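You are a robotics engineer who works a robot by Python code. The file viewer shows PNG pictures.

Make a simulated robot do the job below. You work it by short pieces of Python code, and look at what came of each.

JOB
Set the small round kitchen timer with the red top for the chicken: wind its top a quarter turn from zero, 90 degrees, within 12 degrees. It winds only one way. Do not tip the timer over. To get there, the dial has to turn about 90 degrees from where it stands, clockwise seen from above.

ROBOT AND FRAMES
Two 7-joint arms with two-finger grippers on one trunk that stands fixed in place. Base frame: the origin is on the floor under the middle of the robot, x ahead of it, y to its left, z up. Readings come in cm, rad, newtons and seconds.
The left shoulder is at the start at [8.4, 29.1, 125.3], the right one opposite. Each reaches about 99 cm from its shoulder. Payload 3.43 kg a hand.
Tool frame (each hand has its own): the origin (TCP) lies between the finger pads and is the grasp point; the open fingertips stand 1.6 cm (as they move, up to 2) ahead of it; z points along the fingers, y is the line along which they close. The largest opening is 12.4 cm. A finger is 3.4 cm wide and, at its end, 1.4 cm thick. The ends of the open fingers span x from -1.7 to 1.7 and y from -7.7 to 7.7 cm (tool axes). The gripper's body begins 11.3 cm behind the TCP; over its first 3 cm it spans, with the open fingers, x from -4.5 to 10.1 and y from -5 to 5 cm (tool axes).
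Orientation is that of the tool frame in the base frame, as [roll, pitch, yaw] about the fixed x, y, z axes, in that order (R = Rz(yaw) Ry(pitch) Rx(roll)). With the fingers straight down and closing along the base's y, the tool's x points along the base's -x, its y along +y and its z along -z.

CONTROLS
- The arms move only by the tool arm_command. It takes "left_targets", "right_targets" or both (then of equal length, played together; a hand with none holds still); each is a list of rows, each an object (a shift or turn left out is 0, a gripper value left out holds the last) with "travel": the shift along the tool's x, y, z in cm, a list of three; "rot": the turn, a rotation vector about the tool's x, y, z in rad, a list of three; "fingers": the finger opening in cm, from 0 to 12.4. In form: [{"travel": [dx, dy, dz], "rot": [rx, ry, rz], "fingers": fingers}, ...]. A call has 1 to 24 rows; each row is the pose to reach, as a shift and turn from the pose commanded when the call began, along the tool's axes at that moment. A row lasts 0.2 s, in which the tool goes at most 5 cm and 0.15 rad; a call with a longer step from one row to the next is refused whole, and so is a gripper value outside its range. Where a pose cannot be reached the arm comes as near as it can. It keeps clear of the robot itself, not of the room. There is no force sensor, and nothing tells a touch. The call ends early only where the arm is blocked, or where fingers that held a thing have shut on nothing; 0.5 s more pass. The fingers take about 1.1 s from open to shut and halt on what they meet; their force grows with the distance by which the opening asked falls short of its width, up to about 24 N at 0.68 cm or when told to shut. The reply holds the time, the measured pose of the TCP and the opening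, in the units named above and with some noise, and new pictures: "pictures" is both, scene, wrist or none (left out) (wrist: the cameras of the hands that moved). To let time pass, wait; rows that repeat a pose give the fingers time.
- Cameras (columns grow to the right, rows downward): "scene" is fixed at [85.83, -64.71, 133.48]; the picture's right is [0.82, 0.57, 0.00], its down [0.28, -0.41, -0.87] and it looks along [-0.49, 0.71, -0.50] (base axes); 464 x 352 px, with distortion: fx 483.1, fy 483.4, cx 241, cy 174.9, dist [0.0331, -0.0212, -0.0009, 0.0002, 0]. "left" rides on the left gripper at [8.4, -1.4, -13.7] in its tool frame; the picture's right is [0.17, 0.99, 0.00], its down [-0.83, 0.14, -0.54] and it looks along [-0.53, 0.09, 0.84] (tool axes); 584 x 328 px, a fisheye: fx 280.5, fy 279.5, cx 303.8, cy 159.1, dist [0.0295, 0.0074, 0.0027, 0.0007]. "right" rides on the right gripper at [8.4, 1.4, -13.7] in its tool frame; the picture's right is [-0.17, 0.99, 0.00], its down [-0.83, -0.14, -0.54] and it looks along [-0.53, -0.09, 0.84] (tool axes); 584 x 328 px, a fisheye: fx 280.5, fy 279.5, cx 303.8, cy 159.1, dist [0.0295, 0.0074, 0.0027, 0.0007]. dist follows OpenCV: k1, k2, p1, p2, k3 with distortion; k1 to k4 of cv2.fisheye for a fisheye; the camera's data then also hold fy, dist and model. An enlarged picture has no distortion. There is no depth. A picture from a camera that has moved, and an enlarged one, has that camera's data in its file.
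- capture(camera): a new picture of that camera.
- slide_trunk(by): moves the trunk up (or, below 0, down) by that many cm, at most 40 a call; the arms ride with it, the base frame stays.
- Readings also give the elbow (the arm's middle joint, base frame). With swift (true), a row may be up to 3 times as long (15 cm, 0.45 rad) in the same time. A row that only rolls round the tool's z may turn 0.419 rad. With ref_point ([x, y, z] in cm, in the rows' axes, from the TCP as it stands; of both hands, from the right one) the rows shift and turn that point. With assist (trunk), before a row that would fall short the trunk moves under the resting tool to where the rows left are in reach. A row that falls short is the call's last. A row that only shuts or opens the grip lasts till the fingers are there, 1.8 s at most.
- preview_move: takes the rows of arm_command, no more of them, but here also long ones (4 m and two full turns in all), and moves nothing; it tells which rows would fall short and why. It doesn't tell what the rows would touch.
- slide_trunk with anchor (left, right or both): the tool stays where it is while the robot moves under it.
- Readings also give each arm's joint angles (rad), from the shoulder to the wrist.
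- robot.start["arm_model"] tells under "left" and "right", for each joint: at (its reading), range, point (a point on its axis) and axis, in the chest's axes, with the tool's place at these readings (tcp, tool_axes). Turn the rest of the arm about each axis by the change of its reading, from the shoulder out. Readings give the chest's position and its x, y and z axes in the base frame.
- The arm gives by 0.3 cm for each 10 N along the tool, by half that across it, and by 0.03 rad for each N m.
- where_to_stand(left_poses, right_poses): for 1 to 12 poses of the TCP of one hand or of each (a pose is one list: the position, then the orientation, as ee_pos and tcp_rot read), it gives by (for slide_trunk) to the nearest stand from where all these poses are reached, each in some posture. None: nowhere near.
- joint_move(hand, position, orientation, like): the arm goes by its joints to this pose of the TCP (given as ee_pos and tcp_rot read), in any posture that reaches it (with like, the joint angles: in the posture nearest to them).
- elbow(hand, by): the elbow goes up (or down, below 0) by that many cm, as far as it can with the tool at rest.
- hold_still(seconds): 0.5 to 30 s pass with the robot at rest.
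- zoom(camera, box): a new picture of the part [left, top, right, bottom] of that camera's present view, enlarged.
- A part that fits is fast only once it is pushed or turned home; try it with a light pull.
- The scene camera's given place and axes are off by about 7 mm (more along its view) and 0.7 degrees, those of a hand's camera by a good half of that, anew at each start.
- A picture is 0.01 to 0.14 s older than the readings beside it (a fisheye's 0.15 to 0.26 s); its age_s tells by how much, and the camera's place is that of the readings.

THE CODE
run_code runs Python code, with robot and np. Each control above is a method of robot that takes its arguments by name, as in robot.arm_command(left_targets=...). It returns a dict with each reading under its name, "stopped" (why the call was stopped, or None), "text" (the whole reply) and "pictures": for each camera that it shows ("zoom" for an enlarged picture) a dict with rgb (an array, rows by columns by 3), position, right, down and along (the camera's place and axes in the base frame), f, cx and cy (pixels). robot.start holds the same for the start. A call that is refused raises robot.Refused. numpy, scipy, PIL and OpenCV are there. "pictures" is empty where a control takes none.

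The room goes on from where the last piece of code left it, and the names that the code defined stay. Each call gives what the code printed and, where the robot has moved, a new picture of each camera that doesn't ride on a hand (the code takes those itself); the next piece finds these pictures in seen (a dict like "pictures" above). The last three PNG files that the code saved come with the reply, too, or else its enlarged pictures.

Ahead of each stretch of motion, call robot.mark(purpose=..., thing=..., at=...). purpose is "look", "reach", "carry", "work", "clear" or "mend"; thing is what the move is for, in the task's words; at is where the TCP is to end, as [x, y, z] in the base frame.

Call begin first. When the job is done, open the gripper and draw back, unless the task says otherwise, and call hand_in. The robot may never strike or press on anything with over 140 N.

Request:
begin()

```text
The code runs in /workdir/runs/start0.
clock: 0.0
left_ee_pos: [43.06, 5.11, 107.61]
left_tcp_rot: [3.141, -0.001, 3.141]
left_opening: 12.4
left_joint angles: [2.681, 0.185, -1.763, 2.04, -1.229, 0.471, -2.829]
left_elbow: [41.13, 33.07, 145.72]
right_ee_pos: [54.96, -37.07, 107.48]
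right_tcp_rot: [3.142, 0.0, -3.14]
right_opening: 12.42
right_joint angles: [-0.138, 2.52, 0.59, 1.868, -1.03, 0.564, 2.616]
right_elbow: [30.66, -49.86, 149.18]
trunk travel left (down, up): [-41.0, 18.1]
chest position: [6.8, -0.02, 126.39]
chest axes: [[0.8635, 0.0, -0.5043], [0.0, 1.0, 0.0], [0.5043, 0.0, 0.8635]]
at 0 s; pictures: scene
```

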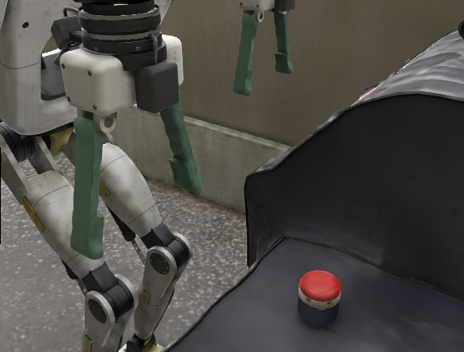

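```python
from PIL import Image
import json
print({k:(v if k not in('pictures',) else None) for k,v in robot.start.items()})
z=robot.zoom(camera="scene", box=[280,255,360,335])
p=z['pictures']['zoom']
print({k:v for k,v in p.items() if k!='rgb'})
Image.fromarray(p['rgb']).save('z.png')
r=robot.capture(camera="right"); pr=r['pictures']['right']; Image.fromarray(pr['rgb']).save('r.png')
l=robot.capture(camera="left"); pl=l['pictures']['left']; Image.fromarray(pl['rgb']).save('l.png')
print({k:v for k,v in pr.items() if k!='rgb'})
print({k:v for k,v in pl.items() if k!='rgb'})
```

```text
{'stopped': None, 'text': 'clock: 0.0\nleft_ee_pos: [43.06, 5.11, 107.61]\nleft_tcp_rot: [3.141, -0.001, 3.141]\nleft_opening: 12.4\nleft_joint angles: [2.681, 0.185, -1.763, 2.04, -1.229, 0.471, -2.829]\nleft_elbow: [41.13, 33.07, 145.72]\nright_ee_pos: [54.96, -37.07, 107.48]\nright_tcp_rot: [3.142, 0.0, -3.14]\nright_opening: 12.42\nright_joint angles: [-0.138, 2.52, 0.59, 1.868, -1.03, 0.564, 2.616]\nright_elbow: [30.66, -49.86, 149.18]\ntrunk travel left (down, up): [-41.0, 18.1]\nchest position: [6.8, -0.02, 126.39]\nchest axes: [[0.8635, 0.0, -0.5043], [0.0, 1.0, 0.0], [0.5043, 0.0, 0.8635]]', 'clock': 0.0, 'left_ee_pos': [43.06, 5.11, 107.61], 'left_tcp_rot': [3.141, -0.001, 3.141], 'left_opening': 12.4, 'left_joint angles': [2.681, 0.185, -1.763, 2.04, -1.229, 0.471, -2.829], 'left_elbow': [41.13, 33.07, 145.72], 'right_ee_pos': [54.96, -37.07, 107.48], 'right_tcp_rot': [3.142, 0.0, -3.14], 'right_opening': 12.42, 'right_joint angles': [-0.138, 2.52, 0.59, 1.868, -1.03, 0.564, 2.616], 'right_elbow': [30.66, -49.86, 149.18], 'trunk travel left (down, up)': [-41.0, 18.1], 'chest position': [6.8, -0.02, 126.39], 'chest axes': [[0.8635, 0.0, -0.5043], [0.0, 1.0, 0.0], [0.5043, 0.0, 0.8635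]], 'pictures': None, 'arm_model': {'left': {'at': [2.6803, 0.18431, -1.76243, 2.04064, -1.22958, 0.47089, -2.82918], 'range': [[-1.15192, 2.96706], [-0.40143, 2.56563], [-2.56563, 2.56563], [0.03491, 2.51327], [-1.46608, 1.46608], [-2.00713, 2.00713], [-3.00197, 3.00197]], 'point': [[2.0, 21.6, 0.0], [2.0, 29.1, 0.0], [7.05, 31.21, 10.16], [19.64, 33.05, 34.12], [21.96, 6.23, 27.67], [28.56, 5.12, 23.24], [31.34, 5.12, 18.49]], 'axis': [[0.0, -1.0, 0.0], [-0.8955, 0.0, 0.4451], [-0.4376, -0.1833, -0.8803], [0.8635, 0.1873, -0.4682], [-0.5037, 0.2734, -0.8195], [0.2649, 0.9518, 0.1547], [-0.5043, 0.0, 0.8635]], 'slides': [False, False, False, False, False, False, False], 'tcp': [40.92, 5.12, 2.08], 'tool_axes': [[-0.8635, -0.0005, -0.5043], [-0.0005, 1.0, -0.0003], [0.5043, 0.0, -0.8635]]}, 'right': {'at': [-0.13875, 2.51973, 0.5901, 1.86837, -1.02905, 0.56339, 2.61642], 'range': [[-1.15192, 2.96706], [-0.40143, 2.56563], [-2.56563, 2.56563], [0.03491, 2.51327], [-1.46608, 1.46608], [-2.00713, 2.00713], [-3.00197, 3.00197]], 'point': [[2.0, -21.61, 0.0], [2.0, -29.1, 0.0], [3.3, -35.82, 9.29], [9.11, -50.06, 31.64], [32.18, -34.84, 33.23], [38.8, -36.99, 29.24], [41.58, -36.99, 24.5]], 'axis': [[0.0, -1.0, 0.0], [-0.9904, 0.0, 0.1383], [0.1124, -0.5826, 0.805], [-0.4841, 0.6754, 0.5564], [0.3619, -0.4244, 0.83], [0.433, 0.865, 0.2536], [0.5047, 0.0004, -0.8633]], 'slides': [False, False, False, False, False, False, False], 'tcp': [51.17, -36.98, 8.09], 'tool_axes': [[-0.8633, 0.0004, -0.5047], [0.0001, 1.0, 0.0006], [0.5047, 0.0004, -0.8633]]}}}
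{'position': array([ 85.83, -64.71, 133.48]), 'right': array([0.8244, 0.5659, 0.    ]), 'down': array([ 0.2832, -0.4126, -0.8657]), 'along': array([-0.49  ,  0.7138, -0.5005]), 'f': 2148.1, 'cx': -118.5, 'cy': -355.3, 'age_s': 0.044}
{'position': array([ 46.68, -35.59, 121.22]), 'right': array([0.1663, 0.9861, 0.0022]), 'down': array([ 0.8299, -0.1411,  0.5397]), 'along': array([ 0.5325, -0.0879, -0.8419]), 'f': 280.5, 'cx': 303.8, 'cy': 159.1, 'fy': 279.5, 'dist': array([0.0295, 0.0074, 0.0027, 0.0007]), 'model': 'fisheye', 'age_s': 0.25}
{'position': array([ 34.79,   3.78, 121.22]), 'right': array([-0.1673,  0.9859,  0.0017]), 'down': array([0.8305, 0.14  , 0.5392]), 'along': array([ 0.5313,  0.0916, -0.8422]), 'f': 280.5, 'cx': 303.8, 'cy': 159.1, 'fy': 279.5, 'dist': array([0.0295, 0.0074, 0.0027, 0.0007]), 'model': 'fisheye', 'age_s': 0.183}
at 0 s; pictures: z.png, r.png, l.png
```

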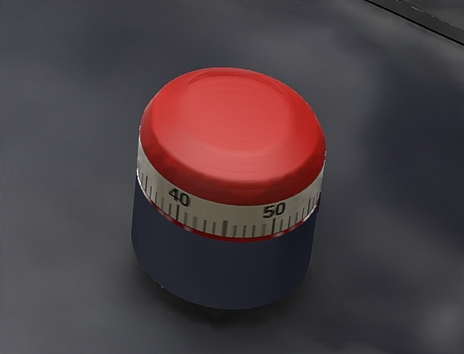

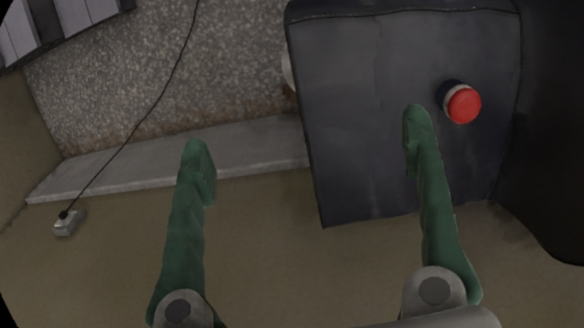

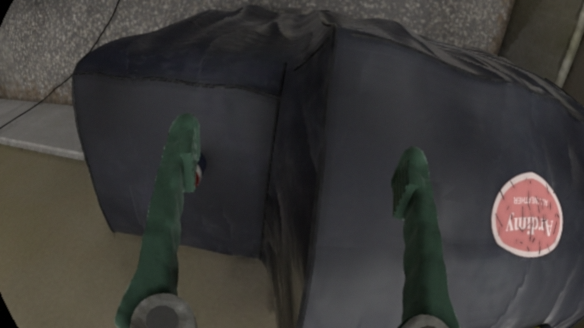

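```python
import cv2
def zoom(cam, box, name=None):
    z=robot.zoom(camera=cam, box=box); p=z['pictures']['zoom']
    if name: Image.fromarray(p['rgb']).save(name)
    return p
def ray(p,u,v):
    if p.get('model')=='fisheye':
        K=np.array([[p['f'],0,p['cx']],[0,p['fy'],p['cy']],[0,0,1]])
        xy=cv2.fisheye.undistortPoints(np.array([[[u,v]]],float),K,np.array(p['dist']))[0,0]
    elif 'dist' in p:
        K=np.array([[p['f'],0,p['cx']],[0,p['fy'],p['cy']],[0,0,1]])
        xy=cv2.undistortPoints(np.array([[[u,v]]],float),K,np.array(p['dist']))[0,0]
    else:
        xy=[(u-p['cx'])/p['f'],(v-p['cy'])/p['f']]
    d=p['right']*xy[0]+p['down']*xy[1]+p['along']
    return np.array(p['position']),d/np.linalg.norm(d)
def tri(rays):
    A=np.zeros((3,3));b=np.zeros(3)
    for o,d in rays:
        M=np.eye(3)-np.outer(d,d);A+=M;b+=M@o
    x=np.linalg.solve(A,b)
    return x,[np.linalg.norm((np.eye(3)-np.outer(d,d))@(x-o)) for o,d in rays]
zs=zoom('scene',[280,260,360,335],'zs.png')
zr=zoom('right',[420,65,500,135],'zr.png')
zl=zoom('left',[160,130,230,200],'zl.png')
for p in (zs,zr,zl): print(p['rgb'].shape,{k:v for k,v in p.items() if k!='rgb'})
```

```text
(354, 464, 3) {'position': array([ 85.83, -64.71, 133.48]), 'right': array([0.8244, 0.5659, 0.    ]), 'down': array([ 0.2832, -0.4126, -0.8657]), 'along': array([-0.49  ,  0.7138, -0.5005]), 'f': 2291.5, 'cx': -141.9, 'cy': -402.6, 'age_s': 0.044}
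(584, 584, 3) {'position': array([ 46.68, -35.59, 121.22]), 'right': array([0.1663, 0.9861, 0.0022]), 'down': array([ 0.8299, -0.1411,  0.5397]), 'along': array([ 0.5325, -0.0879, -0.8419]), 'f': 1392.0, 'cx': -610.3, 'cy': 642.6, 'age_s': 0.25}
(584, 584, 3) {'position': array([ 34.79,   3.78, 121.22]), 'right': array([-0.1673,  0.9859,  0.0017]), 'down': array([0.8305, 0.14  , 0.5392]), 'along': array([ 0.5313,  0.0916, -0.8422]), 'f': 1998.7, 'cx': 1121.4, 'cy': 244.9, 'age_s': 0.183}
at 0 s; pictures: zs.png, zr.png, zl.png
```

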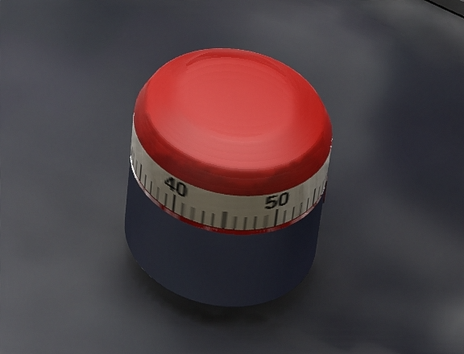

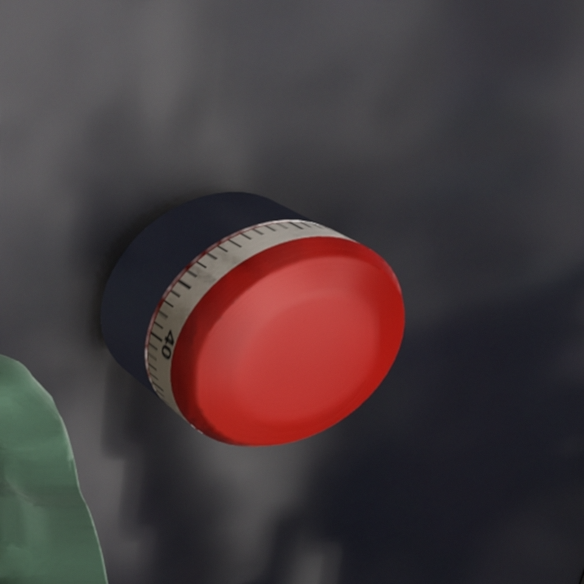

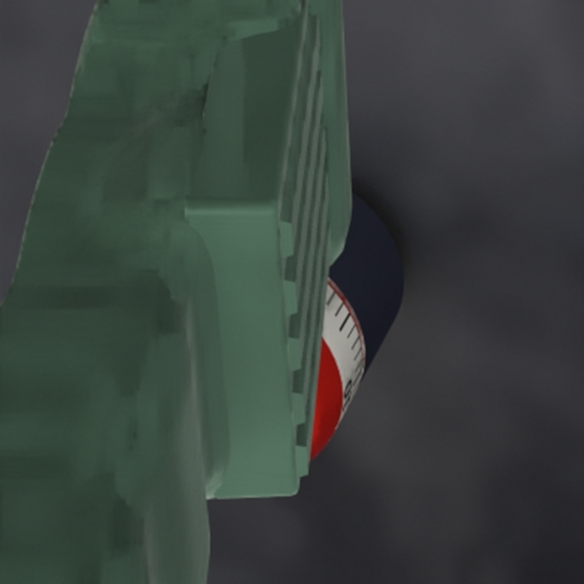

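```python
x,e=tri([ray(zs,232,97),ray(zr,302,356)]);print(x,e)
def proj(p,X):
    X=np.atleast_2d(X)-p['position']
    c=np.stack([X@p['right'],X@p['down'],X@p['along']],1)
    if p.get('model')=='fisheye':
        K=np.array([[p['f'],0,p['cx']],[0,p['fy'],p['cy']],[0,0,1]])
        return cv2.fisheye.projectPoints(c[None].astype(float),np.zeros(3),np.zeros(3),K,np.array(p['dist']))[0][0]
    if 'dist' in p:
        K=np.array([[p['f'],0,p['cx']],[0,p['fy'],p['cy']],[0,0,1]])
        return cv2.projectPoints(c.astype(float),np.zeros(3),np.zeros(3),K,np.array(p['dist']))[0][:,0]
    return np.stack([p['f']*c[:,0]/c[:,2]+p['cx'],p['f']*c[:,1]/c[:,2]+p['cy']],1)
def circ(c,r,z,n=180):
    a=np.linspace(0,2*np.pi,n,endpoint=False)
    return np.stack([c[0]+r*np.cos(a),c[1]+r*np.sin(a),np.full(n,z)],1)
def draw(p,circs,name,s=1):
    im=np.ascontiguousarray(cv2.resize(p['rgb'],None,fx=s,fy=s,interpolation=cv2.INTER_CUBIC))
    for C in circs:
        for u,v in proj(p,C): cv2.circle(im,(int(round((u+.5)*s-.5)),int(round((v+.5)*s-.5))),1,(0,255,0),-1)
    Image.fromarray(im).save(name)
d=np.linalg.norm(x-zs['position']);print(d,(x-zs['position'])@zs['along']*200/zs['f'])
cs=[circ(x,2.1,x[2],60),circ(x,3,x[2]-1.6,60),circ(x,3,x[2]-3,60),circ(x,3,x[2]-6,60)]
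draw(zs,cs,'a.png',2);draw(zr,cs,'b.png');draw(zl,cs,'c.png')
```

```text
[ 64.82541372 -13.03464448  84.14351014] [np.float64(0.3033117894005111), np.float64(0.3033117894004998)]
74.4689481947584 6.272836938826811
at 0 s; pictures: a.png, b.png, c.png
```

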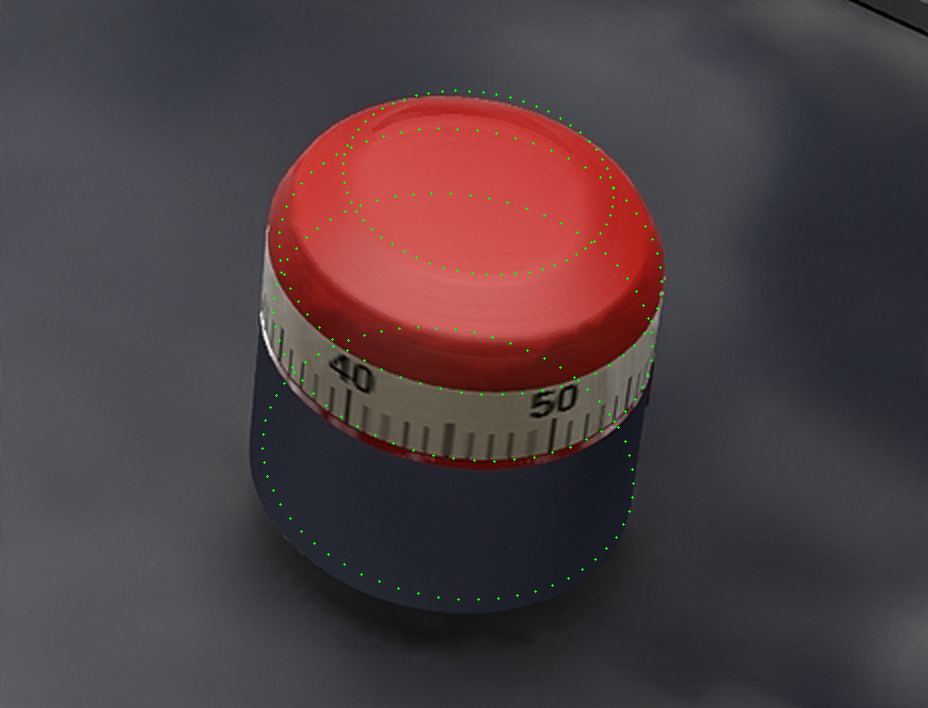

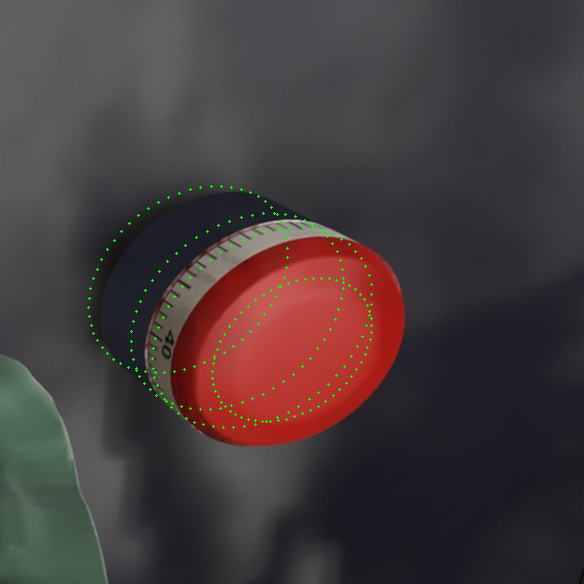

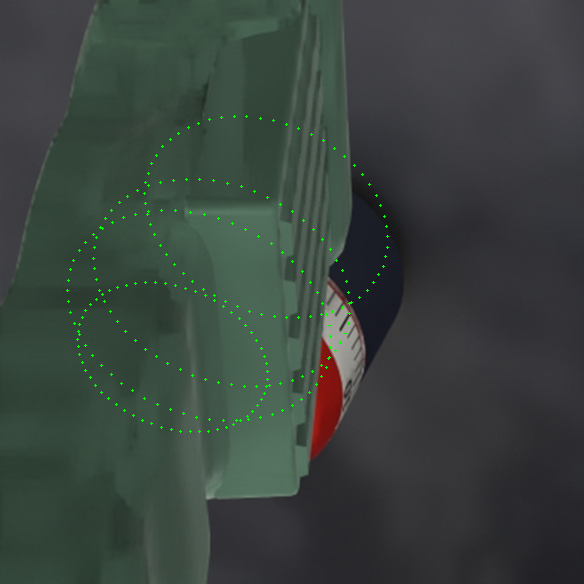

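```python
ps=robot.capture(camera='scene')['pictures']['scene']
def onz(p,u,v,z):
    o,d=ray(p,u,v); return o+d*(z-o[2])/d[2]
print(onz(ps,285,237,78.2),onz(ps,463,298,78.2),onz(pr,518,14,78.2),onz(pr,492,198,78.2),onz(pl,280,95,78.2),onz(pl,263,255,78.2))
print(onz(pr,287,22,78.2),onz(pr,322,226,78.2),onz(pl,73,75,78.2),onz(pl,113,232,78.2))
from scipy.spatial.transform import Rotation as Rot
def Rm(rpy): return Rot.from_euler('xyz',rpy).as_matrix()
st=robot.start
P0=np.array(st['right_ee_pos']);R0=Rm(st['right_tcp_rot'])
def row(P,R,Pf,Rf,f=None):
    d={'travel':(Rf.T@(np.array(P)-Pf)).tolist(),'rot':Rot.from_matrix(Rf.T@R).as_rotvec().tolist()}
    if f is not None: d['fingers']=float(f)
    return d
def Rdown(deg): return Rot.from_euler('z',deg,degrees=True).as_matrix()@np.diag([-1.,1,-1])
rows=[row([64.8,-13,93],Rdown(90),P0,R0),row([64.8,-13,83],Rdown(90),P0,R0),row([64.8,-13,83],Rdown(45),P0,R0),row([64.8,-13,83],Rdown(0),P0,R0),row([64.8,-13,83],Rdown(-15),P0,R0),row([64.8,-13,97],Rdown(-15),P0,R0)]
print(robot.preview_move(right_targets=rows)['text'])
z2=zoom('scene',[320,285,350,315],'z2.png')
z3=zoom('scene',[230,80,464,352],'z3.png')
```

```text
[51.61349299 -0.33251221 78.2       ] [82.58604627  1.93554236 78.2       ] [50.94765416  0.80185074 78.2       ] [92.2883143   2.25301139 78.2       ] [50.41834433  2.61134032 78.2       ] [91.3916489   3.25112238 78.2       ]
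[ 49.80185909 -38.52373875  78.2       ] [ 91.86969895 -39.0501377   78.2       ] [ 50.44907313 -37.95464572  78.2       ] [ 93.74479731 -38.60552109  78.2       ]
right hand would fall short: row 1, 2, 3, 4, 5, 6 (row 1: joint 2, 5 at its end (1 is at the shoulder); short by 16.3 cm and 0.855 rad; another posture of the arm reaches the last pose; with assist the robot looks for a place from which the rows are in reach)
at 0 s; pictures: scene, z2.png, z3.png
```

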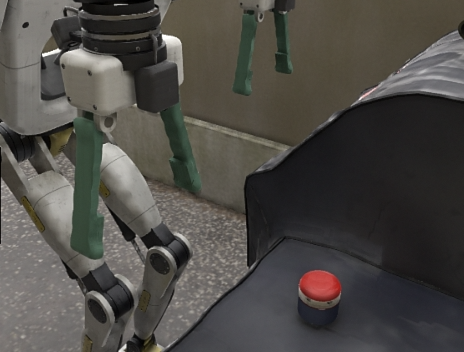

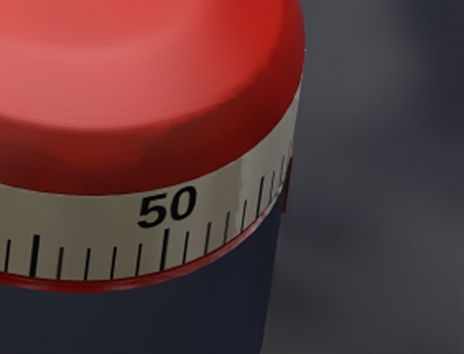

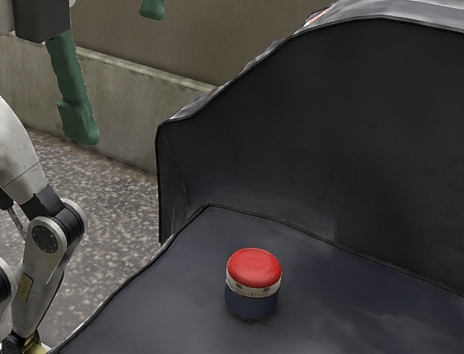

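```python
def ony(p,u,v,y):
    o,d=ray(p,u,v); return o+d*(y-o[1])/d[1]
print('hood',ony(ps,248,177,0.5),ony(ps,360,102,1),ony(ps,410,92,1.2),ony(ps,463,103,1.5))
PL=np.array(st['left_ee_pos']);RL=Rm(st['left_tcp_rot'])
def rws(P0,R0,a0): return [row([64.8,-13,95],Rdown(a0),P0,R0),row([64.8,-13,83],Rdown(a0),P0,R0),row([64.8,-13,83],Rdown(a0-45),P0,R0),row([64.8,-13,83],Rdown(a0-90),P0,R0),row([64.8,-13,83],Rdown(a0-105),P0,R0),row([64.8,-13,97],Rdown(a0-105),P0,R0)]
for a0 in (90,120,60):
    print(a0,'L',robot.preview_move(left_targets=rws(PL,RL,a0))['text'])
    print(a0,'R',robot.preview_move(right_targets=rws(P0,R0,a0))['text'])
def pose(P,R): return list(map(float,P))+Rot.from_matrix(R).as_euler('xyz').tolist()
pp=[pose([64.8,-13,95],Rdown(90)),pose([64.8,-13,83],Rdown(90)),pose([64.8,-13,83],Rdown(0))]
print(robot.where_to_stand(right_poses=pp)['text']);print(robot.where_to_stand(left_poses=pp)['text'])
AM=st['arm_model']
def fk(hand,q,cp,cax,pts=False):
    m=AM[hand];R=np.eye(3);t=np.zeros(3);J=[]
    for i in range(7):
        a=np.array(m['axis'][i]);a=a/np.linalg.norm(a);p=np.array(m['point'][i])
        J.append(R@p+t)
        Ri=Rot.from_rotvec(a*(q[i]-m['at'][i])).as_matrix()
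        t=t+R@(p-Ri@p);R=R@Ri
    C=np.array(cax).T
    P=C@(R@np.array(m['tcp'])+t)+cp; Rt=C@R@np.array(m['tool_axes']).T
    if pts: return P,Rt,np.array([C@j+cp for j in J])
    return P,Rt
cp=np.array(st['chest position']);cax=st['chest axes']
print(fk('right',st['right_joint angles'],cp,cax,True))
```

```text
hood [42.65670063  0.5        87.82250309] [ 62.11816842   1.         106.87388836] [ 68.9457367    1.2        109.77406779] [ 75.85681795   1.5        109.58278021]
90 L left hand would fall short: row 1, 2, 3, 4, 5, 6 (row 1: the arm would meet the robot's body; short by 14.0 cm and 0.716 rad; no clear posture reaches the last pose from here; it does with the tool turned by [-0.227, -0.14, 0.0] rad about the base axes; with assist the robot looks for a place from which the rows are in reach)
90 R right hand would fall short: row 1, 2, 3, 4, 5, 6 (row 1: joint 2, 5 at its end (1 is at the shoulder); short by 15.9 cm and 0.855 rad; another posture of the arm reaches the last pose; with assist the robot looks for a place from which the rows are in reach)
120 L left hand would fall short: row 1, 2, 3, 4, 5, 6 (row 1: the arm would meet the robot's body; short by 13.2 cm and 0.89 rad; no clear posture reaches the last pose from here; it does with the tool turned by [-0.506, -0.14, 0.0] rad about the base axes; with assist the robot looks for a place from which the rows are in reach)
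120 R right hand would fall short: row 1, 2, 3, 4, 5, 6 (row 1: joint 2, 5 at its end (1 is at the shoulder); short by 16.0 cm and 1.152 rad; another posture of the arm reaches the last pose; with assist the robot looks for a place from which the rows are in reach)
60 L left hand would fall short: row 1, 2, 3, 4, 5, 6 (row 1: the arm would meet the robot's body; short by 14.4 cm and 0.489 rad; no clear posture reaches the last pose from here; it does with the tool turned by [-0.192, -0.192, 0.0] rad about the base axes; with assist the robot looks for a place from which the rows are in reach)
60 R right hand would fall short: row 1, 2, 3, 4, 5, 6 (row 1: joint 2, 5 at its end (1 is at the shoulder); short by 16.3 cm and 0.593 rad; another posture of the arm reaches the last pose; with assist the robot looks for a place from which the rows are in reach)
by: -10.0
by: None
(array([ 55.06545277, -37.02041125, 107.61171009]), array([[-9.99979622e-01,  6.41458816e-04,  4.57272320e-04],
       [ 6.52266977e-04,  9.99999971e-01, -1.99772738e-04],
       [-4.57562529e-04, -1.31965559e-04, -9.99979815e-01]]), array([[  8.527     , -21.63      , 125.3814    ],
       [  8.527     , -29.12      , 125.3814    ],
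       [ 14.33009223, -35.83746702, 132.75350426],
       [ 30.60827212, -50.07148957, 149.13774619],
       [ 51.34321819, -34.85707582, 138.89281206],
       [ 55.04963382, -37.0157114 , 132.11292751],
       [ 55.05984086, -37.01901235, 126.61798461]]))
at 0 s; pictures: scene
```

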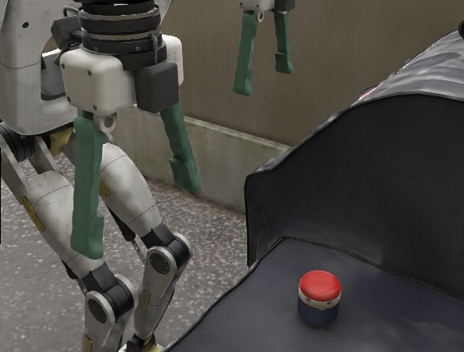

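```python
from scipy.optimize import least_squares
np.set_printoptions(precision=2,suppress=True,linewidth=170)
rg=np.array(AM['right']['range']);q0=np.array(st['right_joint angles'])
def ik(P,R,qi,cp,cax,hand='right',w=0.0,qref=None,m=0.02):
    def f(q):
        p,r=fk(hand,q,cp,cax)
        e=np.r_[p-P,30*Rot.from_matrix(r@R.T).as_rotvec()]
        if w: e=np.r_[e,w*(q-qref)]
        return e
    s=least_squares(f,np.clip(qi,rg[:,0]+m+1e-3,rg[:,1]-m-1e-3),bounds=(rg[:,0]+m,rg[:,1]-m),max_nfev=60)
    return s.x,np.linalg.norm(s.fun[:6])
rng=np.random.default_rng(0)
for dz in (0,-10):
  for z in (83,96):
    sols=[]
    for i in range(16):
        q,e=ik(np.array([64.8,-13,z]),Rdown(45),rng.uniform(rg[:,0],rg[:,1]),cp+[0,0,dz],cax)
        if e<0.05: sols.append(q)
    sols.sort(key=lambda q:q[2])
    print(dz,z)
    for q in sols: print(q,fk('right',q,cp+[0,0,dz],cax,True)[2][3],round(float(np.min(np.minimum(q-rg[:,0],rg[:,1]-q)[:6])),2))
```

```text
0 83
[ 2.07  0.18 -1.87  1.17 -1.27  0.09  1.8 ] [ 46.9  -32.81 123.2 ] 0.19
[ 1.98  0.19 -1.68  1.12 -1.4  -0.05  1.72] [ 46.59 -33.22 120.34] 0.07
[ 1.95  0.19 -1.62  1.1  -1.43 -0.09  1.7 ] [ 46.47 -33.25 119.53] 0.03
[ 1.94  0.19 -1.6   1.1  -1.45 -0.11  1.69] [ 46.42 -33.25 119.25] 0.02
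0 96
[ 2.33  0.19 -1.91  1.29 -1.35  0.3   1.88] [ 46.1  -33.51 133.11] 0.12
[ 2.28  0.2  -1.82  1.27 -1.42  0.23  1.84] [ 46.36 -33.84 131.48] 0.04
-10 83
[ 2.23  0.2  -1.83  1.26 -1.39  0.19  1.84] [ 46.62 -33.8  119.59] 0.07
[ 2.2   0.21 -1.77  1.24 -1.43  0.15  1.82] [ 46.69 -33.94 118.68] 0.03
[ 2.19  0.21 -1.75  1.24 -1.44  0.14  1.82] [ 46.71 -33.99 118.41] 0.02
-10 96
[ 2.66  0.11 -2.22  1.36 -1.12  0.66  2.  ] [ 42.15 -30.9  134.28] 0.31
[ 2.51  0.17 -1.93  1.27 -1.43  0.47  1.84] [ 44.22 -32.65 129.69] 0.04
at 0 s; pictures: none, as the robot has not moved
```

```python
def ikfix(P,R,qi,cp,cax,j,val):
    def f(q):
        p,r=fk('right',q,cp,cax)
        return np.r_[p-P,30*Rot.from_matrix(r@R.T).as_rotvec(),30*(q[j]-val)]
    s=least_squares(f,qi,max_nfev=60);return s.x,np.linalg.norm(s.fun)
for dz in (0,-10):
  for z in (83,94):
    q=np.array([2.07,0.18,-1.87,1.17,-1.27,0.09,1.0]);print(dz,z)
    for v in np.arange(-1.7,-2.6,-0.15):
        q,e=ikfix(np.array([64.8,-13,z]),Rdown(90),q,cp+[0,0,dz],cax,2,v)
        print(q,round(e,3),fk('right',q,cp+[0,0,dz],cax,True)[2][3],round(float(np.min(np.minimum(q-rg[:,0],rg[:,1]-q)[:6])),2))
qT,e=ikfix(np.array([64.8,-13,94]),Rdown(90),q,cp,cax,2,-2.2)
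for s in np.linspace(0,1,11):
    P,R,J=fk('right',q0+(qT-q0)*s,cp,cax,True);print(round(s,1),P,R[:,2],'elbow',J[3],'wrist',J[5])
```

```text
0 83
[ 1.99  0.19 -1.7   1.12 -1.39 -0.04  0.94] 0.0 [ 46.63 -33.2  120.65] 0.08
[ 2.06  0.18 -1.85  1.16 -1.29  0.07  1.  ] 0.0 [ 46.87 -32.88 122.86] 0.18
[ 2.13  0.16 -2.    1.2  -1.18  0.18  1.07] 0.0 [ 47.01 -32.26 125.13] 0.29
[ 2.2   0.13 -2.15  1.24 -1.06  0.27  1.15] 0.0 [ 47.02 -31.31 127.4 ] 0.41
[ 2.26  0.09 -2.3   1.27 -0.92  0.35  1.25] 0.0 [ 46.89 -30.01 129.62] 0.27
[ 2.33  0.03 -2.45  1.31 -0.76  0.42  1.35] 0.0 [ 46.61 -28.34 131.69] 0.12
[ 2.38 -0.03 -2.6   1.34 -0.58  0.48  1.47] 0.0 [ 46.17 -26.3  133.49] -0.03
0 94
[ 2.18  0.21 -1.7   1.23 -1.49  0.12  1.02] 0.0 [ 46.72 -34.05 128.22] -0.03
[ 2.26  0.2  -1.85  1.27 -1.38  0.22  1.07] 0.0 [ 46.49 -33.75 130.67] 0.08
[ 2.34  0.18 -2.    1.31 -1.26  0.32  1.13] 0.0 [ 46.14 -33.1  133.16] 0.21
[ 2.41  0.15 -2.15  1.35 -1.11  0.42  1.21] 0.0 [ 45.64 -32.1  135.62] 0.35
[ 2.49  0.1  -2.3   1.39 -0.95  0.5   1.3 ] 0.0 [ 44.99 -30.71 137.99] 0.27
[ 2.56  0.05 -2.45  1.42 -0.77  0.57  1.4 ] 0.0 [ 44.2  -28.92 140.16] 0.12
[ 2.62 -0.02 -2.6   1.45 -0.57  0.62  1.52] 0.0 [ 43.3  -26.73 141.98] -0.03
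-10 83
[ 2.17  0.21 -1.7   1.23 -1.48  0.1   1.02] 0.0 [ 46.76 -34.04 117.53] -0.02
[ 2.24  0.2  -1.85  1.27 -1.37  0.21  1.07] 0.0 [ 46.59 -33.73 119.98] 0.09
[ 2.32  0.18 -2.    1.3  -1.25  0.31  1.13] 0.0 [ 46.28 -33.09 122.45] 0.22
[ 2.4   0.15 -2.15  1.34 -1.11  0.4   1.2 ] 0.0 [ 45.83 -32.08 124.92] 0.36
[ 2.47  0.1  -2.3   1.38 -0.95  0.48  1.29] 0.0 [ 45.22 -30.69 127.28] 0.27
[ 2.54  0.05 -2.45  1.41 -0.77  0.55  1.4 ] 0.0 [ 44.48 -28.9  129.45] 0.12
[ 2.6  -0.02 -2.6   1.44 -0.57  0.61  1.51] 0.0 [ 43.63 -26.71 131.28] -0.03
-10 94
[ 2.36  0.19 -1.7   1.21 -1.59  0.27  1.  ] 0.0 [ 45.7  -33.41 124.9 ] -0.12
[ 2.44  0.18 -1.85  1.26 -1.47  0.38  1.05] 0.0 [ 45.04 -33.16 127.27] -0.01
[ 2.51  0.17 -2.    1.3  -1.34  0.49  1.1 ] 0.0 [ 44.23 -32.59 129.67] 0.13
[ 2.59  0.14 -2.15  1.35 -1.19  0.58  1.18] 0.0 [ 43.26 -31.69 132.05] 0.28
[ 2.67  0.1  -2.3   1.39 -1.01  0.67  1.28] 0.0 [ 42.15 -30.42 134.31] 0.27
[ 2.74  0.04 -2.45  1.43 -0.8   0.74  1.39] 0.0 [ 40.94 -28.77 136.36] 0.12
[ 2.8  -0.02 -2.6   1.46 -0.58  0.79  1.52] 0.0 [ 39.7  -26.72 138.04] -0.03
0.0 [ 55.07 -37.02 107.61] [ 0. -0. -1.] elbow [ 30.61 -50.07 149.14] wrist [ 55.05 -37.02 132.11]
0.1 [ 53.68 -50.43 110.25] [ 0.12  0.07 -0.99] elbow [ 21.61 -57.64 147.88] wrist [ 50.72 -52.17 134.51]
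0.2 [ 49.93 -58.59 107.48] [ 0.21  0.19 -0.96] elbow [ 14.35 -63.34 142.29] wrist [ 44.79 -63.35 130.96]
0.3 [ 47.61 -59.92 100.65] [ 0.26  0.36 -0.9 ] elbow [ 10.76 -66.74 133.81] wrist [ 41.16 -68.73 122.58]
0.4 [ 48.36 -54.53  93.09] [ 0.26  0.54 -0.8 ] elbow [ 11.77 -67.59 124.68] wrist [ 41.93 -67.7  112.73]
0.5 [ 51.24 -44.18  87.81] [ 0.19  0.69 -0.7 ] elbow [ 17.06 -65.9  117.31] wrist [ 46.66 -61.01 105.02]
0.6 [ 54.14 -31.81  85.81] [ 0.04  0.76 -0.64] elbow [ 25.18 -61.89 113.56] wrist [ 53.06 -50.51 101.6 ]
0.7 [ 55.72 -20.63  86.09] [-0.12  0.73 -0.67] elbow [ 34.   -55.95 114.33] wrist [ 58.65 -38.59 102.49]
0.8 [ 56.7  -13.26  87.15] [-0.22  0.58 -0.78] elbow [ 41.33 -48.57 119.33] wrist [ 62.17 -27.51 106.31]
0.9 [ 59.21 -10.89  89.02] [-0.19  0.32 -0.93] elbow [ 45.43 -40.31 127.31] wrist [ 63.91 -18.82 111.73]
1.0 [ 64.8 -13.   94. ] [ 0. -0. -1.] elbow [ 45.44 -31.68 136.43] wrist [ 64.79 -13.   118.5 ]
at 0 s; pictures: none, as the robot has not moved
```

```python
from scipy.optimize import minimize
def mintilt(dz):
    best=None
    for k in range(6):
        qi=q0.copy() if k==0 else np.clip(q0+rng.normal(0,0.5,7),rg[:,0]+.06,rg[:,1]-.06)
        lo=rg[:,0]+0.03;hi=rg[:,1]-0.03;lo[1]=1.7
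        def f(q):
            p,r=fk('right',q,cp+[0,0,dz],cax)
            return np.r_[10*(p-[64.8,-13,83]),r[:,2]-[0,0,-1]]
        s=least_squares(f,np.clip(qi,lo+1e-3,hi-1e-3),bounds=(lo,hi),max_nfev=150)
        if best is None or s.cost<best.cost: best=s
    p,r=fk('right',best.x,cp+[0,0,dz],cax)
    print(dz,best.x,p,r[:,2],np.degrees(np.arccos(-r[2,2])))
for dz in (0,-15,-30): mintilt(dz)
```

```text
0 [-1.12  2.54  1.21  1.66 -0.62 -0.11 -2.24] [ 64.8 -13.   83. ] [ 0.29  0.44 -0.85] 31.5646689483355
-15 [-1.    2.54  1.55  1.71 -1.12  0.   -2.15] [ 64.8 -13.   83. ] [ 0.23  0.38 -0.9 ] 26.388545652200524
-30 [-0.69  2.54  1.53  1.7  -1.18  0.24 -1.97] [ 64.8 -13.   83. ] [ 0.25  0.41 -0.88] 28.691750291540192
at 0 s; pictures: none, as the robot has not moved
```

```python
tp=np.array([[x,y,z] for x in(-1.7,1.7) for y in(-7.7,7.7) for z in(2,)]+[[x,y,z] for x in(-4.5,11) for y in(-6,6) for z in(-11.3,-17)])
def pathinfo(Pe,a,v):
    qT,e=ikfix(np.array(Pe,float),Rdown(a),np.array([2.4,0.15,-2.15,1.35,-1.1,0.4,1.2]),cp,cax,2,v)
    Ps=[];T=[]
    for s in np.linspace(0,1,41):
        P,R=fk('right',q0+(qT-q0)*s,cp,cax);Ps.append(P);T.append(P+tp@R.T)
    Ps=np.array(Ps);T=np.concatenate(T)
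    A,B=Ps[0],Ps[-1];t=np.clip((Ps-A)@(B-A)/((B-A)@(B-A)),0,1)
    dev=np.linalg.norm(Ps-(A+t[:,None]*(B-A)),axis=1).max()
    near=np.linalg.norm(T[:,:2]-[64.8,-13],axis=1)<7
    print(Pe,a,v,qT,'dev %.1f sink %.1f ymax %.1f zmin %.1f zmin near %.1f'%(dev,B[2]-Ps[:,2].min(),T[:,1].max(),T[:,2].min(),T[near,2].min() if near.any() else 999))
    return qT
for Pe in ([64.8,-13,97],[64,-16,98],[62,-20,100]):
    for v in (-2.0,-2.2,-2.35): pathinfo(Pe,90,v)
```

```text
[64.8, -13, 97] 90 -2.0 [ 2.39  0.18 -2.    1.32 -1.28  0.37  1.13] dev 25.8 sink 10.1 ymax -8.5 zmin 79.9 zmin near 83.6
[64.8, -13, 97] 90 -2.2 [ 2.5   0.13 -2.2   1.37 -1.08  0.49  1.24] dev 24.5 sink 9.2 ymax -6.6 zmin 80.4 zmin near 82.9
[64.8, -13, 97] 90 -2.35 [ 2.57  0.09 -2.35  1.41 -0.91  0.57  1.33] dev 23.4 sink 8.5 ymax -4.5 zmin 80.9 zmin near 82.8
[64, -16, 98] 90 -2.0 [ 2.42  0.26 -2.    1.4  -1.28  0.36  1.13] dev 25.5 sink 9.6 ymax -11.4 zmin 81.5 zmin near 85.9
[64, -16, 98] 90 -2.2 [ 2.53  0.21 -2.2   1.45 -1.09  0.48  1.22] dev 24.2 sink 8.9 ymax -9.0 zmin 81.9 zmin near 85.0
[64, -16, 98] 90 -2.35 [ 2.6   0.16 -2.35  1.48 -0.92  0.55  1.31] dev 23.2 sink 8.3 ymax -6.8 zmin 82.2 zmin near 84.5
[62, -20, 100] 90 -2.0 [ 2.48  0.38 -2.    1.54 -1.3   0.36  1.14] dev 24.8 sink 9.0 ymax -14.7 zmin 84.3 zmin near 90.4
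[62, -20, 100] 90 -2.2 [ 2.59  0.32 -2.2   1.58 -1.11  0.46  1.22] dev 23.7 sink 8.5 ymax -12.1 zmin 84.5 zmin near 89.0
[62, -20, 100] 90 -2.35 [ 2.67  0.27 -2.35  1.61 -0.94  0.53  1.29] dev 22.8 sink 8.0 ymax -9.9 zmin 84.6 zmin near 87.7
at 0 s; pictures: none, as the robot has not moved
```

```python
Pe=[63,-18,100]
qT=pathinfo(Pe,90,-2.2)
robot.mark(purpose="reach",thing="the kitchen timer's red top",at=[64.8,-13.0,83.3])
try:
    r=robot.joint_move(hand='right',position=Pe,orientation=Rot.from_matrix(Rdown(90)).as_euler('xyz').tolist(),like=qT.tolist())
    print(r['text'])
    p1=robot.capture(camera='right')['pictures']['right'];Image.fromarray(p1['rgb']).save('r.png')
except robot.Refused as e: print('refused',e)
```

```text
[63, -18, 100] 90 -2.2 [ 2.58  0.27 -2.2   1.52 -1.1   0.48  1.22] dev 23.7 sink 9.0 ymax -10.5 zmin 83.8 zmin near 87.9
clock: 8.8
left_ee_pos: [43.06, 5.1, 107.6]
left_tcp_rot: [3.141, -0.001, 3.141]
left_opening: 12.4
left_joint angles: [2.679, 0.185, -1.763, 2.04, -1.229, 0.469, -2.829]
left_elbow: [41.2, 32.94, 146.0]
right_ee_pos: [63.01, -17.83, 99.97]
right_tcp_rot: [3.141, 0.002, -1.567]
right_opening: 12.42
right_joint angles: [2.559, 0.279, -2.162, 1.508, -1.138, 0.468, 1.196]
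right_elbow: [43.31, -37.0, 140.44]
trunk travel left (down, up): [-41.0, 18.1]
chest position: [6.8, -0.02, 126.41]
chest axes: [[0.8637, 0.0, -0.5041], [0.0, 1.0, 0.0], [0.5041, 0.0, 0.8637]]
at 9 s; pictures: scene, r.png
```

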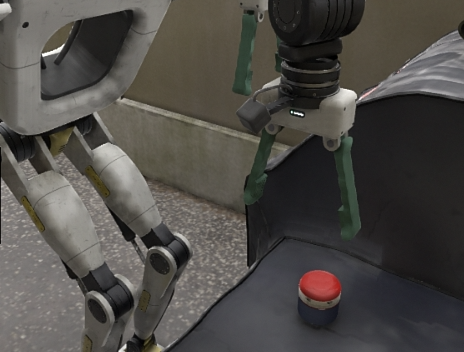

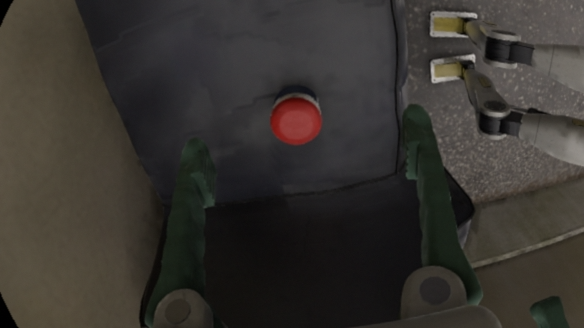

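```python
r1=r
zr1=zoom('right',[256,76,336,156],'zr1.png')
zf=zoom('scene',[230,160,380,260],'zf.png')
zg=zoom('right',[170,90,450,230],'zg.png')
for p in (zr1,zf,zg): print(p['rgb'].shape,{k:v for k,v in p.items() if k!='rgb'})
```

```text
(584, 584, 3) {'position': array([ 61.72, -26.29, 113.89]), 'right': array([-0.99,  0.16, -0.  ]), 'down': array([0.14, 0.83, 0.54]), 'along': array([ 0.09,  0.53, -0.84]), 'f': 1965.6, 'cx': 349.4, 'cy': 605.8, 'age_s': 0.237}
(354, 464, 3) {'position': array([ 85.83, -64.71, 133.48]), 'right': array([0.82, 0.57, 0.  ]), 'down': array([ 0.28, -0.41, -0.87]), 'along': array([-0.49,  0.71, -0.5 ]), 'f': 1498.2, 'cx': 33.9, 'cy': 68.4, 'age_s': 0.031}
(584, 584, 3) {'position': array([ 61.72, -26.29, 113.89]), 'right': array([-0.99,  0.16, -0.  ]), 'down': array([0.14, 0.83, 0.54]), 'along': array([ 0.09,  0.53, -0.84]), 'f': 528.8, 'cx': 276.7, 'cy': 289.8, 'age_s': 0.237}
at 9 s; pictures: zr1.png, zf.png, zg.png
```

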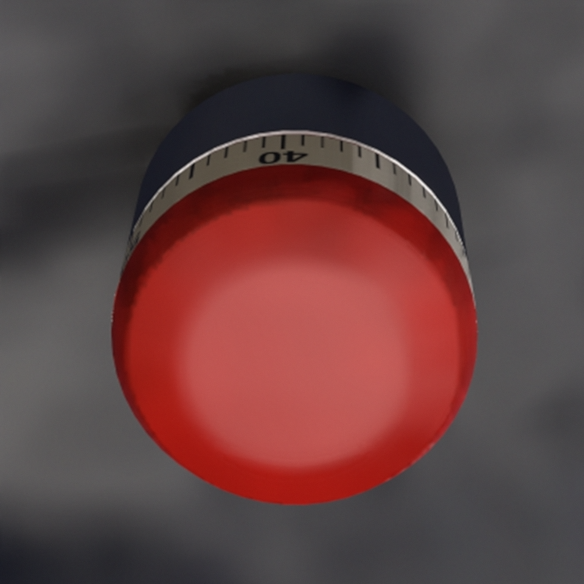

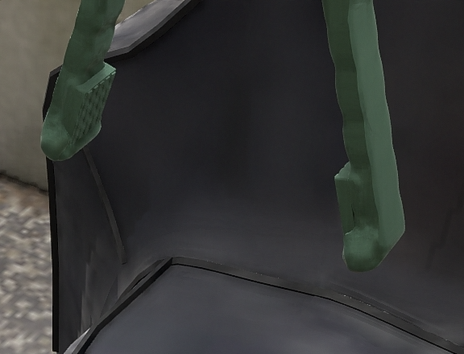

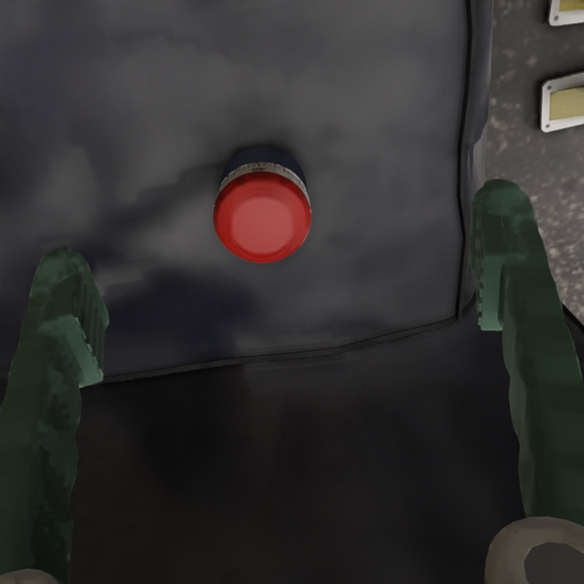

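```python
def edges(p):
    im=cv2.GaussianBlur(p['rgb'].astype(np.float32),(0,0),0.8)
    R_,G,B=im[...,0],im[...,1],im[...,2]
    red=((R_-G)>0.38*R_)&(R_>50)
    red=cv2.morphologyEx(red.astype(np.uint8),cv2.MORPH_OPEN,np.ones((7,7),np.uint8))
    n,lab,stt,_=cv2.connectedComponentsWithStats(red);k=1+np.argmax(stt[1:,4])
    c=max(cv2.findContours((lab==k).astype(np.uint8),cv2.RETR_EXTERNAL,cv2.CHAIN_APPROX_NONE)[0],key=len)[:,0].astype(float)
    m=c.mean(0);out=[]
    for q in c:
        d=(q-m)/np.linalg.norm(q-m);u,v=(q+5*d).astype(int)
        px=im[v,u]
        if px[0]>px[2]+8 and px[1]>60: out.append(q+0.5*d)
    return np.array(out),c
for nm,p in (('zs',zs),('zr',zr),('zr1',zr1)):
    o,c=edges(p);print(nm,len(o),o[::max(1,len(o)//10)].round().tolist())
obs={ 'zs':(zs,'s',{0:edges(zs)[0][::12],1:[(134,168),(150,194),(174,213),(200,224),(225,229),(250,230),(276,226),(300,216),(318,199)],2:[(128,250),(145,275),(180,297),(230,307),(270,301),(300,284)]}),
 'zr':(zr,'r',{0:edges(zr)[0][::12],1:[(146,355),(152,322),(178,280),(215,245),(255,225),(295,220)],2:[(101,310),(112,270),(150,225),(200,197),(235,191)]}),
 'zr1':(zr1,'r',{0:edges(zr1)[0][::12],1:[(287,133),(200,157),(150,207),(380,153),(440,203)],2:[(300,72),(200,105),(160,150),(400,104),(440,150)]}),
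 'zl':(zl,'l',{0:[(323,340),(336,362),(343,390)],1:[(330,283),(350,308),(362,340),(365,365)],2:[(358,192),(385,218),(401,255)]})}
def adj(p,e):
    C=np.stack([p['right'],p['down'],p['along']],1)
    C2=C@Rot.from_rotvec(e[3:]).as_matrix()
    q=dict(p);q['position']=p['position']+C@e[:3];q['right'],q['down'],q['along']=C2.T
    return q
P1=np.array(r1['right_ee_pos']);R1=Rm(r1['right_tcp_rot'])
def res(x):
    E={'s':x[6:12],'r':x[12:18],'l':x[18:24]};out=[]
    for nm,(p,c,ob) in obs.items():
        q=adj(p,E[c])
        for k,pts in ob.items():
            for u,v in pts:
                X=onz(q,u,v,x[3+k]);out.append((np.linalg.norm(X[:2]-x[:2])-x[2])/(0.05*np.sqrt(len(pts)/3)))
    out+=list(E['s']/[.5,.5,.8,.009,.009,.009])+list(E['r']/[.3,.3,.4,.005,.005,.005])+list(E['l']/[.3,.3,.4,.005,.005,.005])
    return np.array(out)
s=least_squares(res,np.r_[64.8,-13,3.1,82.5,81.1,78.2,np.zeros(18)],loss='soft_l1')
X=s.x;cov=np.linalg.inv(s.jac.T@s.jac)
print(X[:6],np.sqrt(np.diag(cov))[:6],s.cost)
with np.printoptions(precision=4): print(X[6:].reshape(3,6))
tips=P1+np.array([[0,6.9,1.6],[0,-6.9,1.6],[0,6.2,0],[0,-6.2,0]])@R1.T
print(proj(adj(zf,X[6:12]),tips),proj(adj(zg,X[12:18]),tips))
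cs=[circ(X,X[2],z,60) for z in X[3:6]]
draw(adj(zs,X[6:12]),cs,'a.png',2);draw(adj(zr1,X[12:18]),cs,'b.png');draw(adj(zf,X[6:12]),[tips],'c.png',2)
```

```text
zs 164 [[138.0, 136.0], [147.0, 153.0], [163.0, 168.0], [192.0, 184.0], [208.0, 190.0], [224.0, 193.0], [240.0, 195.0], [256.0, 195.0], [286.0, 189.0], [302.0, 182.0], [318.0, 170.0]]
zr 227 [[307.0, 237.0], [285.0, 242.0], [263.0, 250.0], [241.0, 263.0], [219.0, 280.0], [199.0, 301.0], [185.0, 323.0], [171.0, 362.0], [171.0, 384.0], [178.0, 406.0], [314.0, 237.0]]
zr1 321 [[272.0, 165.0], [233.0, 173.0], [201.0, 187.0], [169.0, 208.0], [133.0, 250.0], [449.0, 244.0], [421.0, 213.0], [389.0, 190.0], [357.0, 175.0], [325.0, 167.0], [281.0, 164.0]]
[ 64.88 -12.46   3.11  83.45  81.97  78.69] [0.2  0.17 0.05 0.57 0.58 0.62] 6.908193417316248
[[ 0.1199 -0.2522  0.1442  0.0071  0.0043 -0.0042]
 [ 0.079   0.0705 -0.5492  0.0012 -0.0004  0.0004]
 [ 0.0158 -0.4518  0.3075  0.0029 -0.0008  0.0003]]
[[ 70.57 145.45]
 [366.08 253.6 ]
 [ 84.91 119.04]
 [353.99 214.24]] [[482.17 223.32]
 [ 86.94 281.29]
 [475.86 249.16]
 [ 92.42 303.79]]
at 9 s; pictures: a.png, b.png, c.png
```

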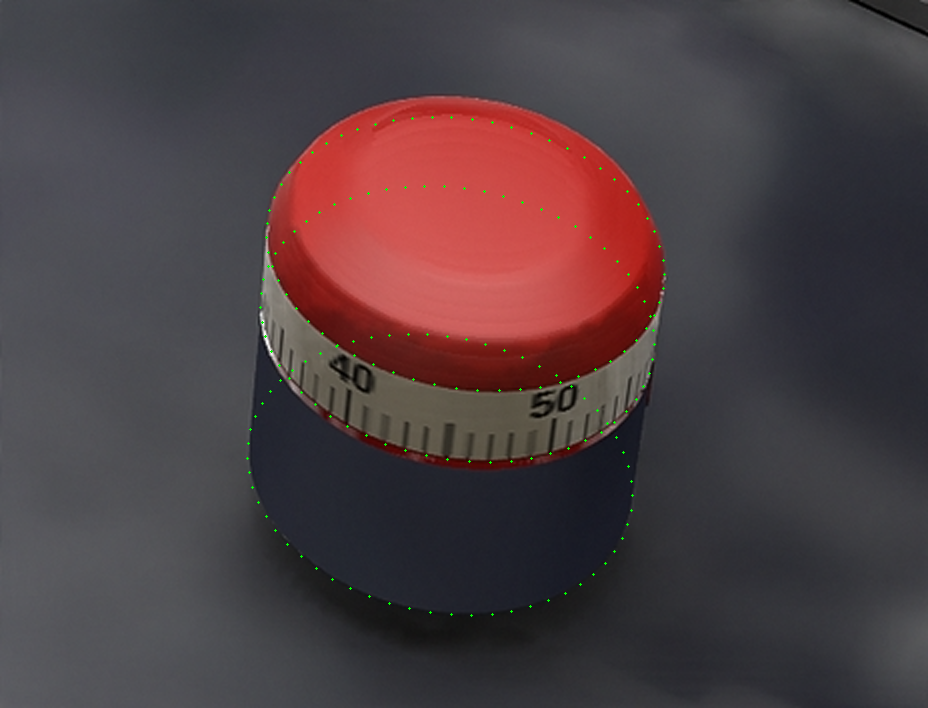

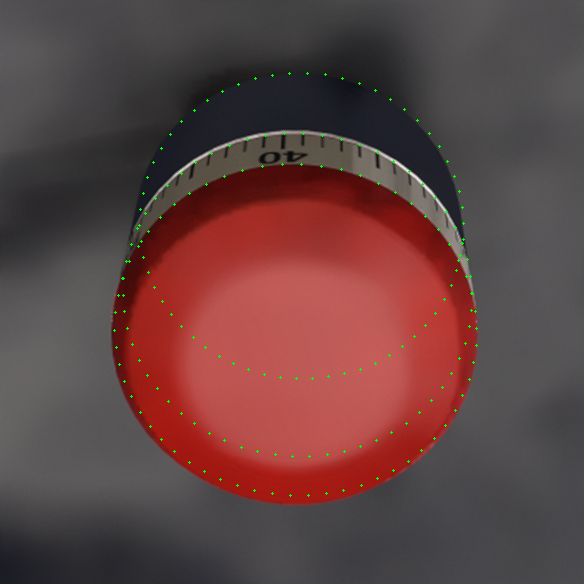

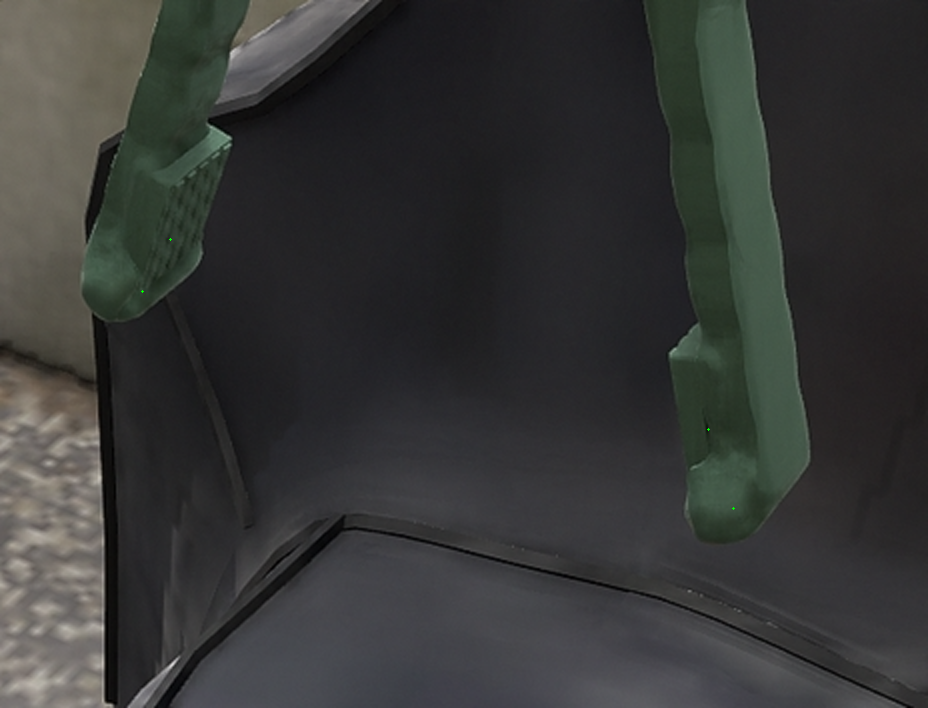

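```python
def sm(t): t=np.clip(t,0,1);return t*t*(3-2*t)
Pc=np.array([63,-17.9,100.]);Rc=Rdown(90)
Pg=np.array([64.88,-12.48,84.8])
N=10;rows=[]
for i in range(1,N+1):
    t=i/N;P=Pc.copy();P[:2]+=(Pg-Pc)[:2]*sm(t/0.65);P[2]+=(Pg-Pc)[2]*sm(t)
    rows.append(row(P,Rc,Pc,Rc,12.4-3.9*sm(t/0.8)))
r2=robot.arm_command(right_targets=rows);print(r2['text']);Pc=Pg.copy()
zr2=zoom('right',[220,90,390,240],'zr2.png')
zs2=zoom('scene',[270,255,370,335],'zs2.png')
zl2=zoom('left',[160,130,230,200],'zl2.png')
```

```text
clock: 11.4
left_ee_pos: [43.06, 5.1, 107.6]
left_tcp_rot: [3.141, -0.001, 3.141]
left_opening: 12.4
left_joint angles: [2.679, 0.183, -1.763, 2.04, -1.229, 0.469, -2.829]
left_elbow: [41.2, 32.94, 146.0]
right_ee_pos: [64.82, -12.74, 84.79]
right_tcp_rot: [-3.142, 0.002, -1.573]
right_opening: 8.4
right_joint angles: [2.244, 0.117, -2.178, 1.258, -1.04, 0.312, 1.185]
right_elbow: [46.9, -30.98, 129.13]
right joints allow a turn about the tool's z of: [2.094, -4.363]
trunk travel left (down, up): [-41.0, 18.1]
chest position: [6.78, -0.02, 126.44]
chest axes: [[0.8639, 0.0, -0.5037], [0.0, 1.0, 0.0], [0.5037, 0.0, 0.8639]]
at 11 s; pictures: scene, zr2.png, zs2.png, zl2.png
```

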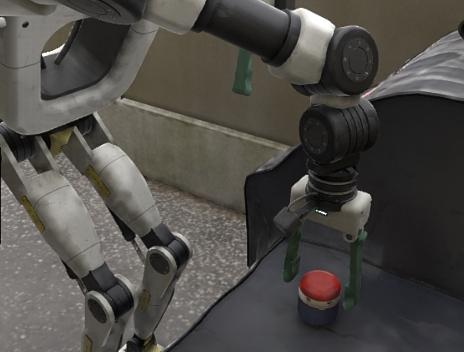

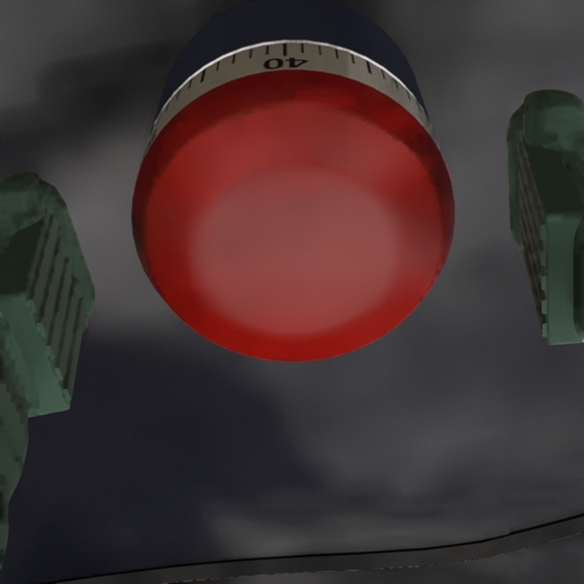

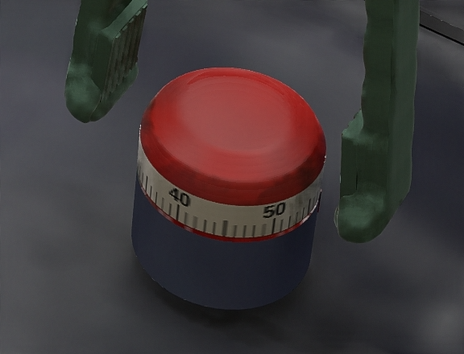

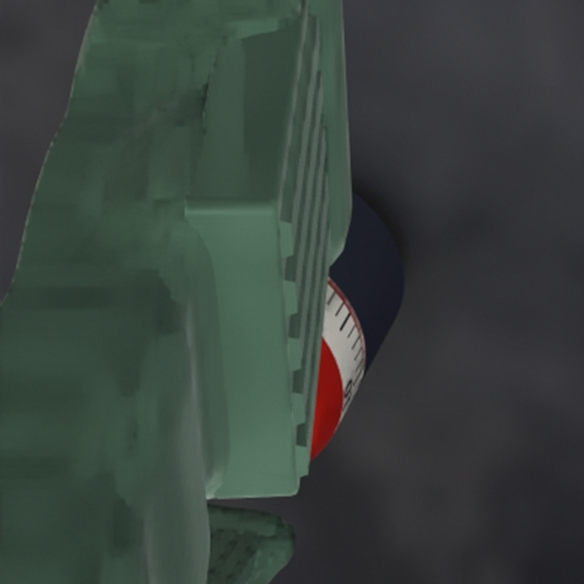

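```python
zr3=zoom('right',[210,60,400,230],'zr3.png')
zs3=zoom('scene',[275,250,315,285]);Image.fromarray(cv2.resize(zs3['rgb'],None,fx=2,fy=2,interpolation=cv2.INTER_CUBIC)).save('zs3.png')
zs4=zoom('scene',[330,278,370,313]);Image.fromarray(cv2.resize(zs4['rgb'],None,fx=2,fy=2,interpolation=cv2.INTER_CUBIC)).save('zs4.png')
```

```text
at 11 s; pictures: zr3.png, zs3.png, zs4.png
```

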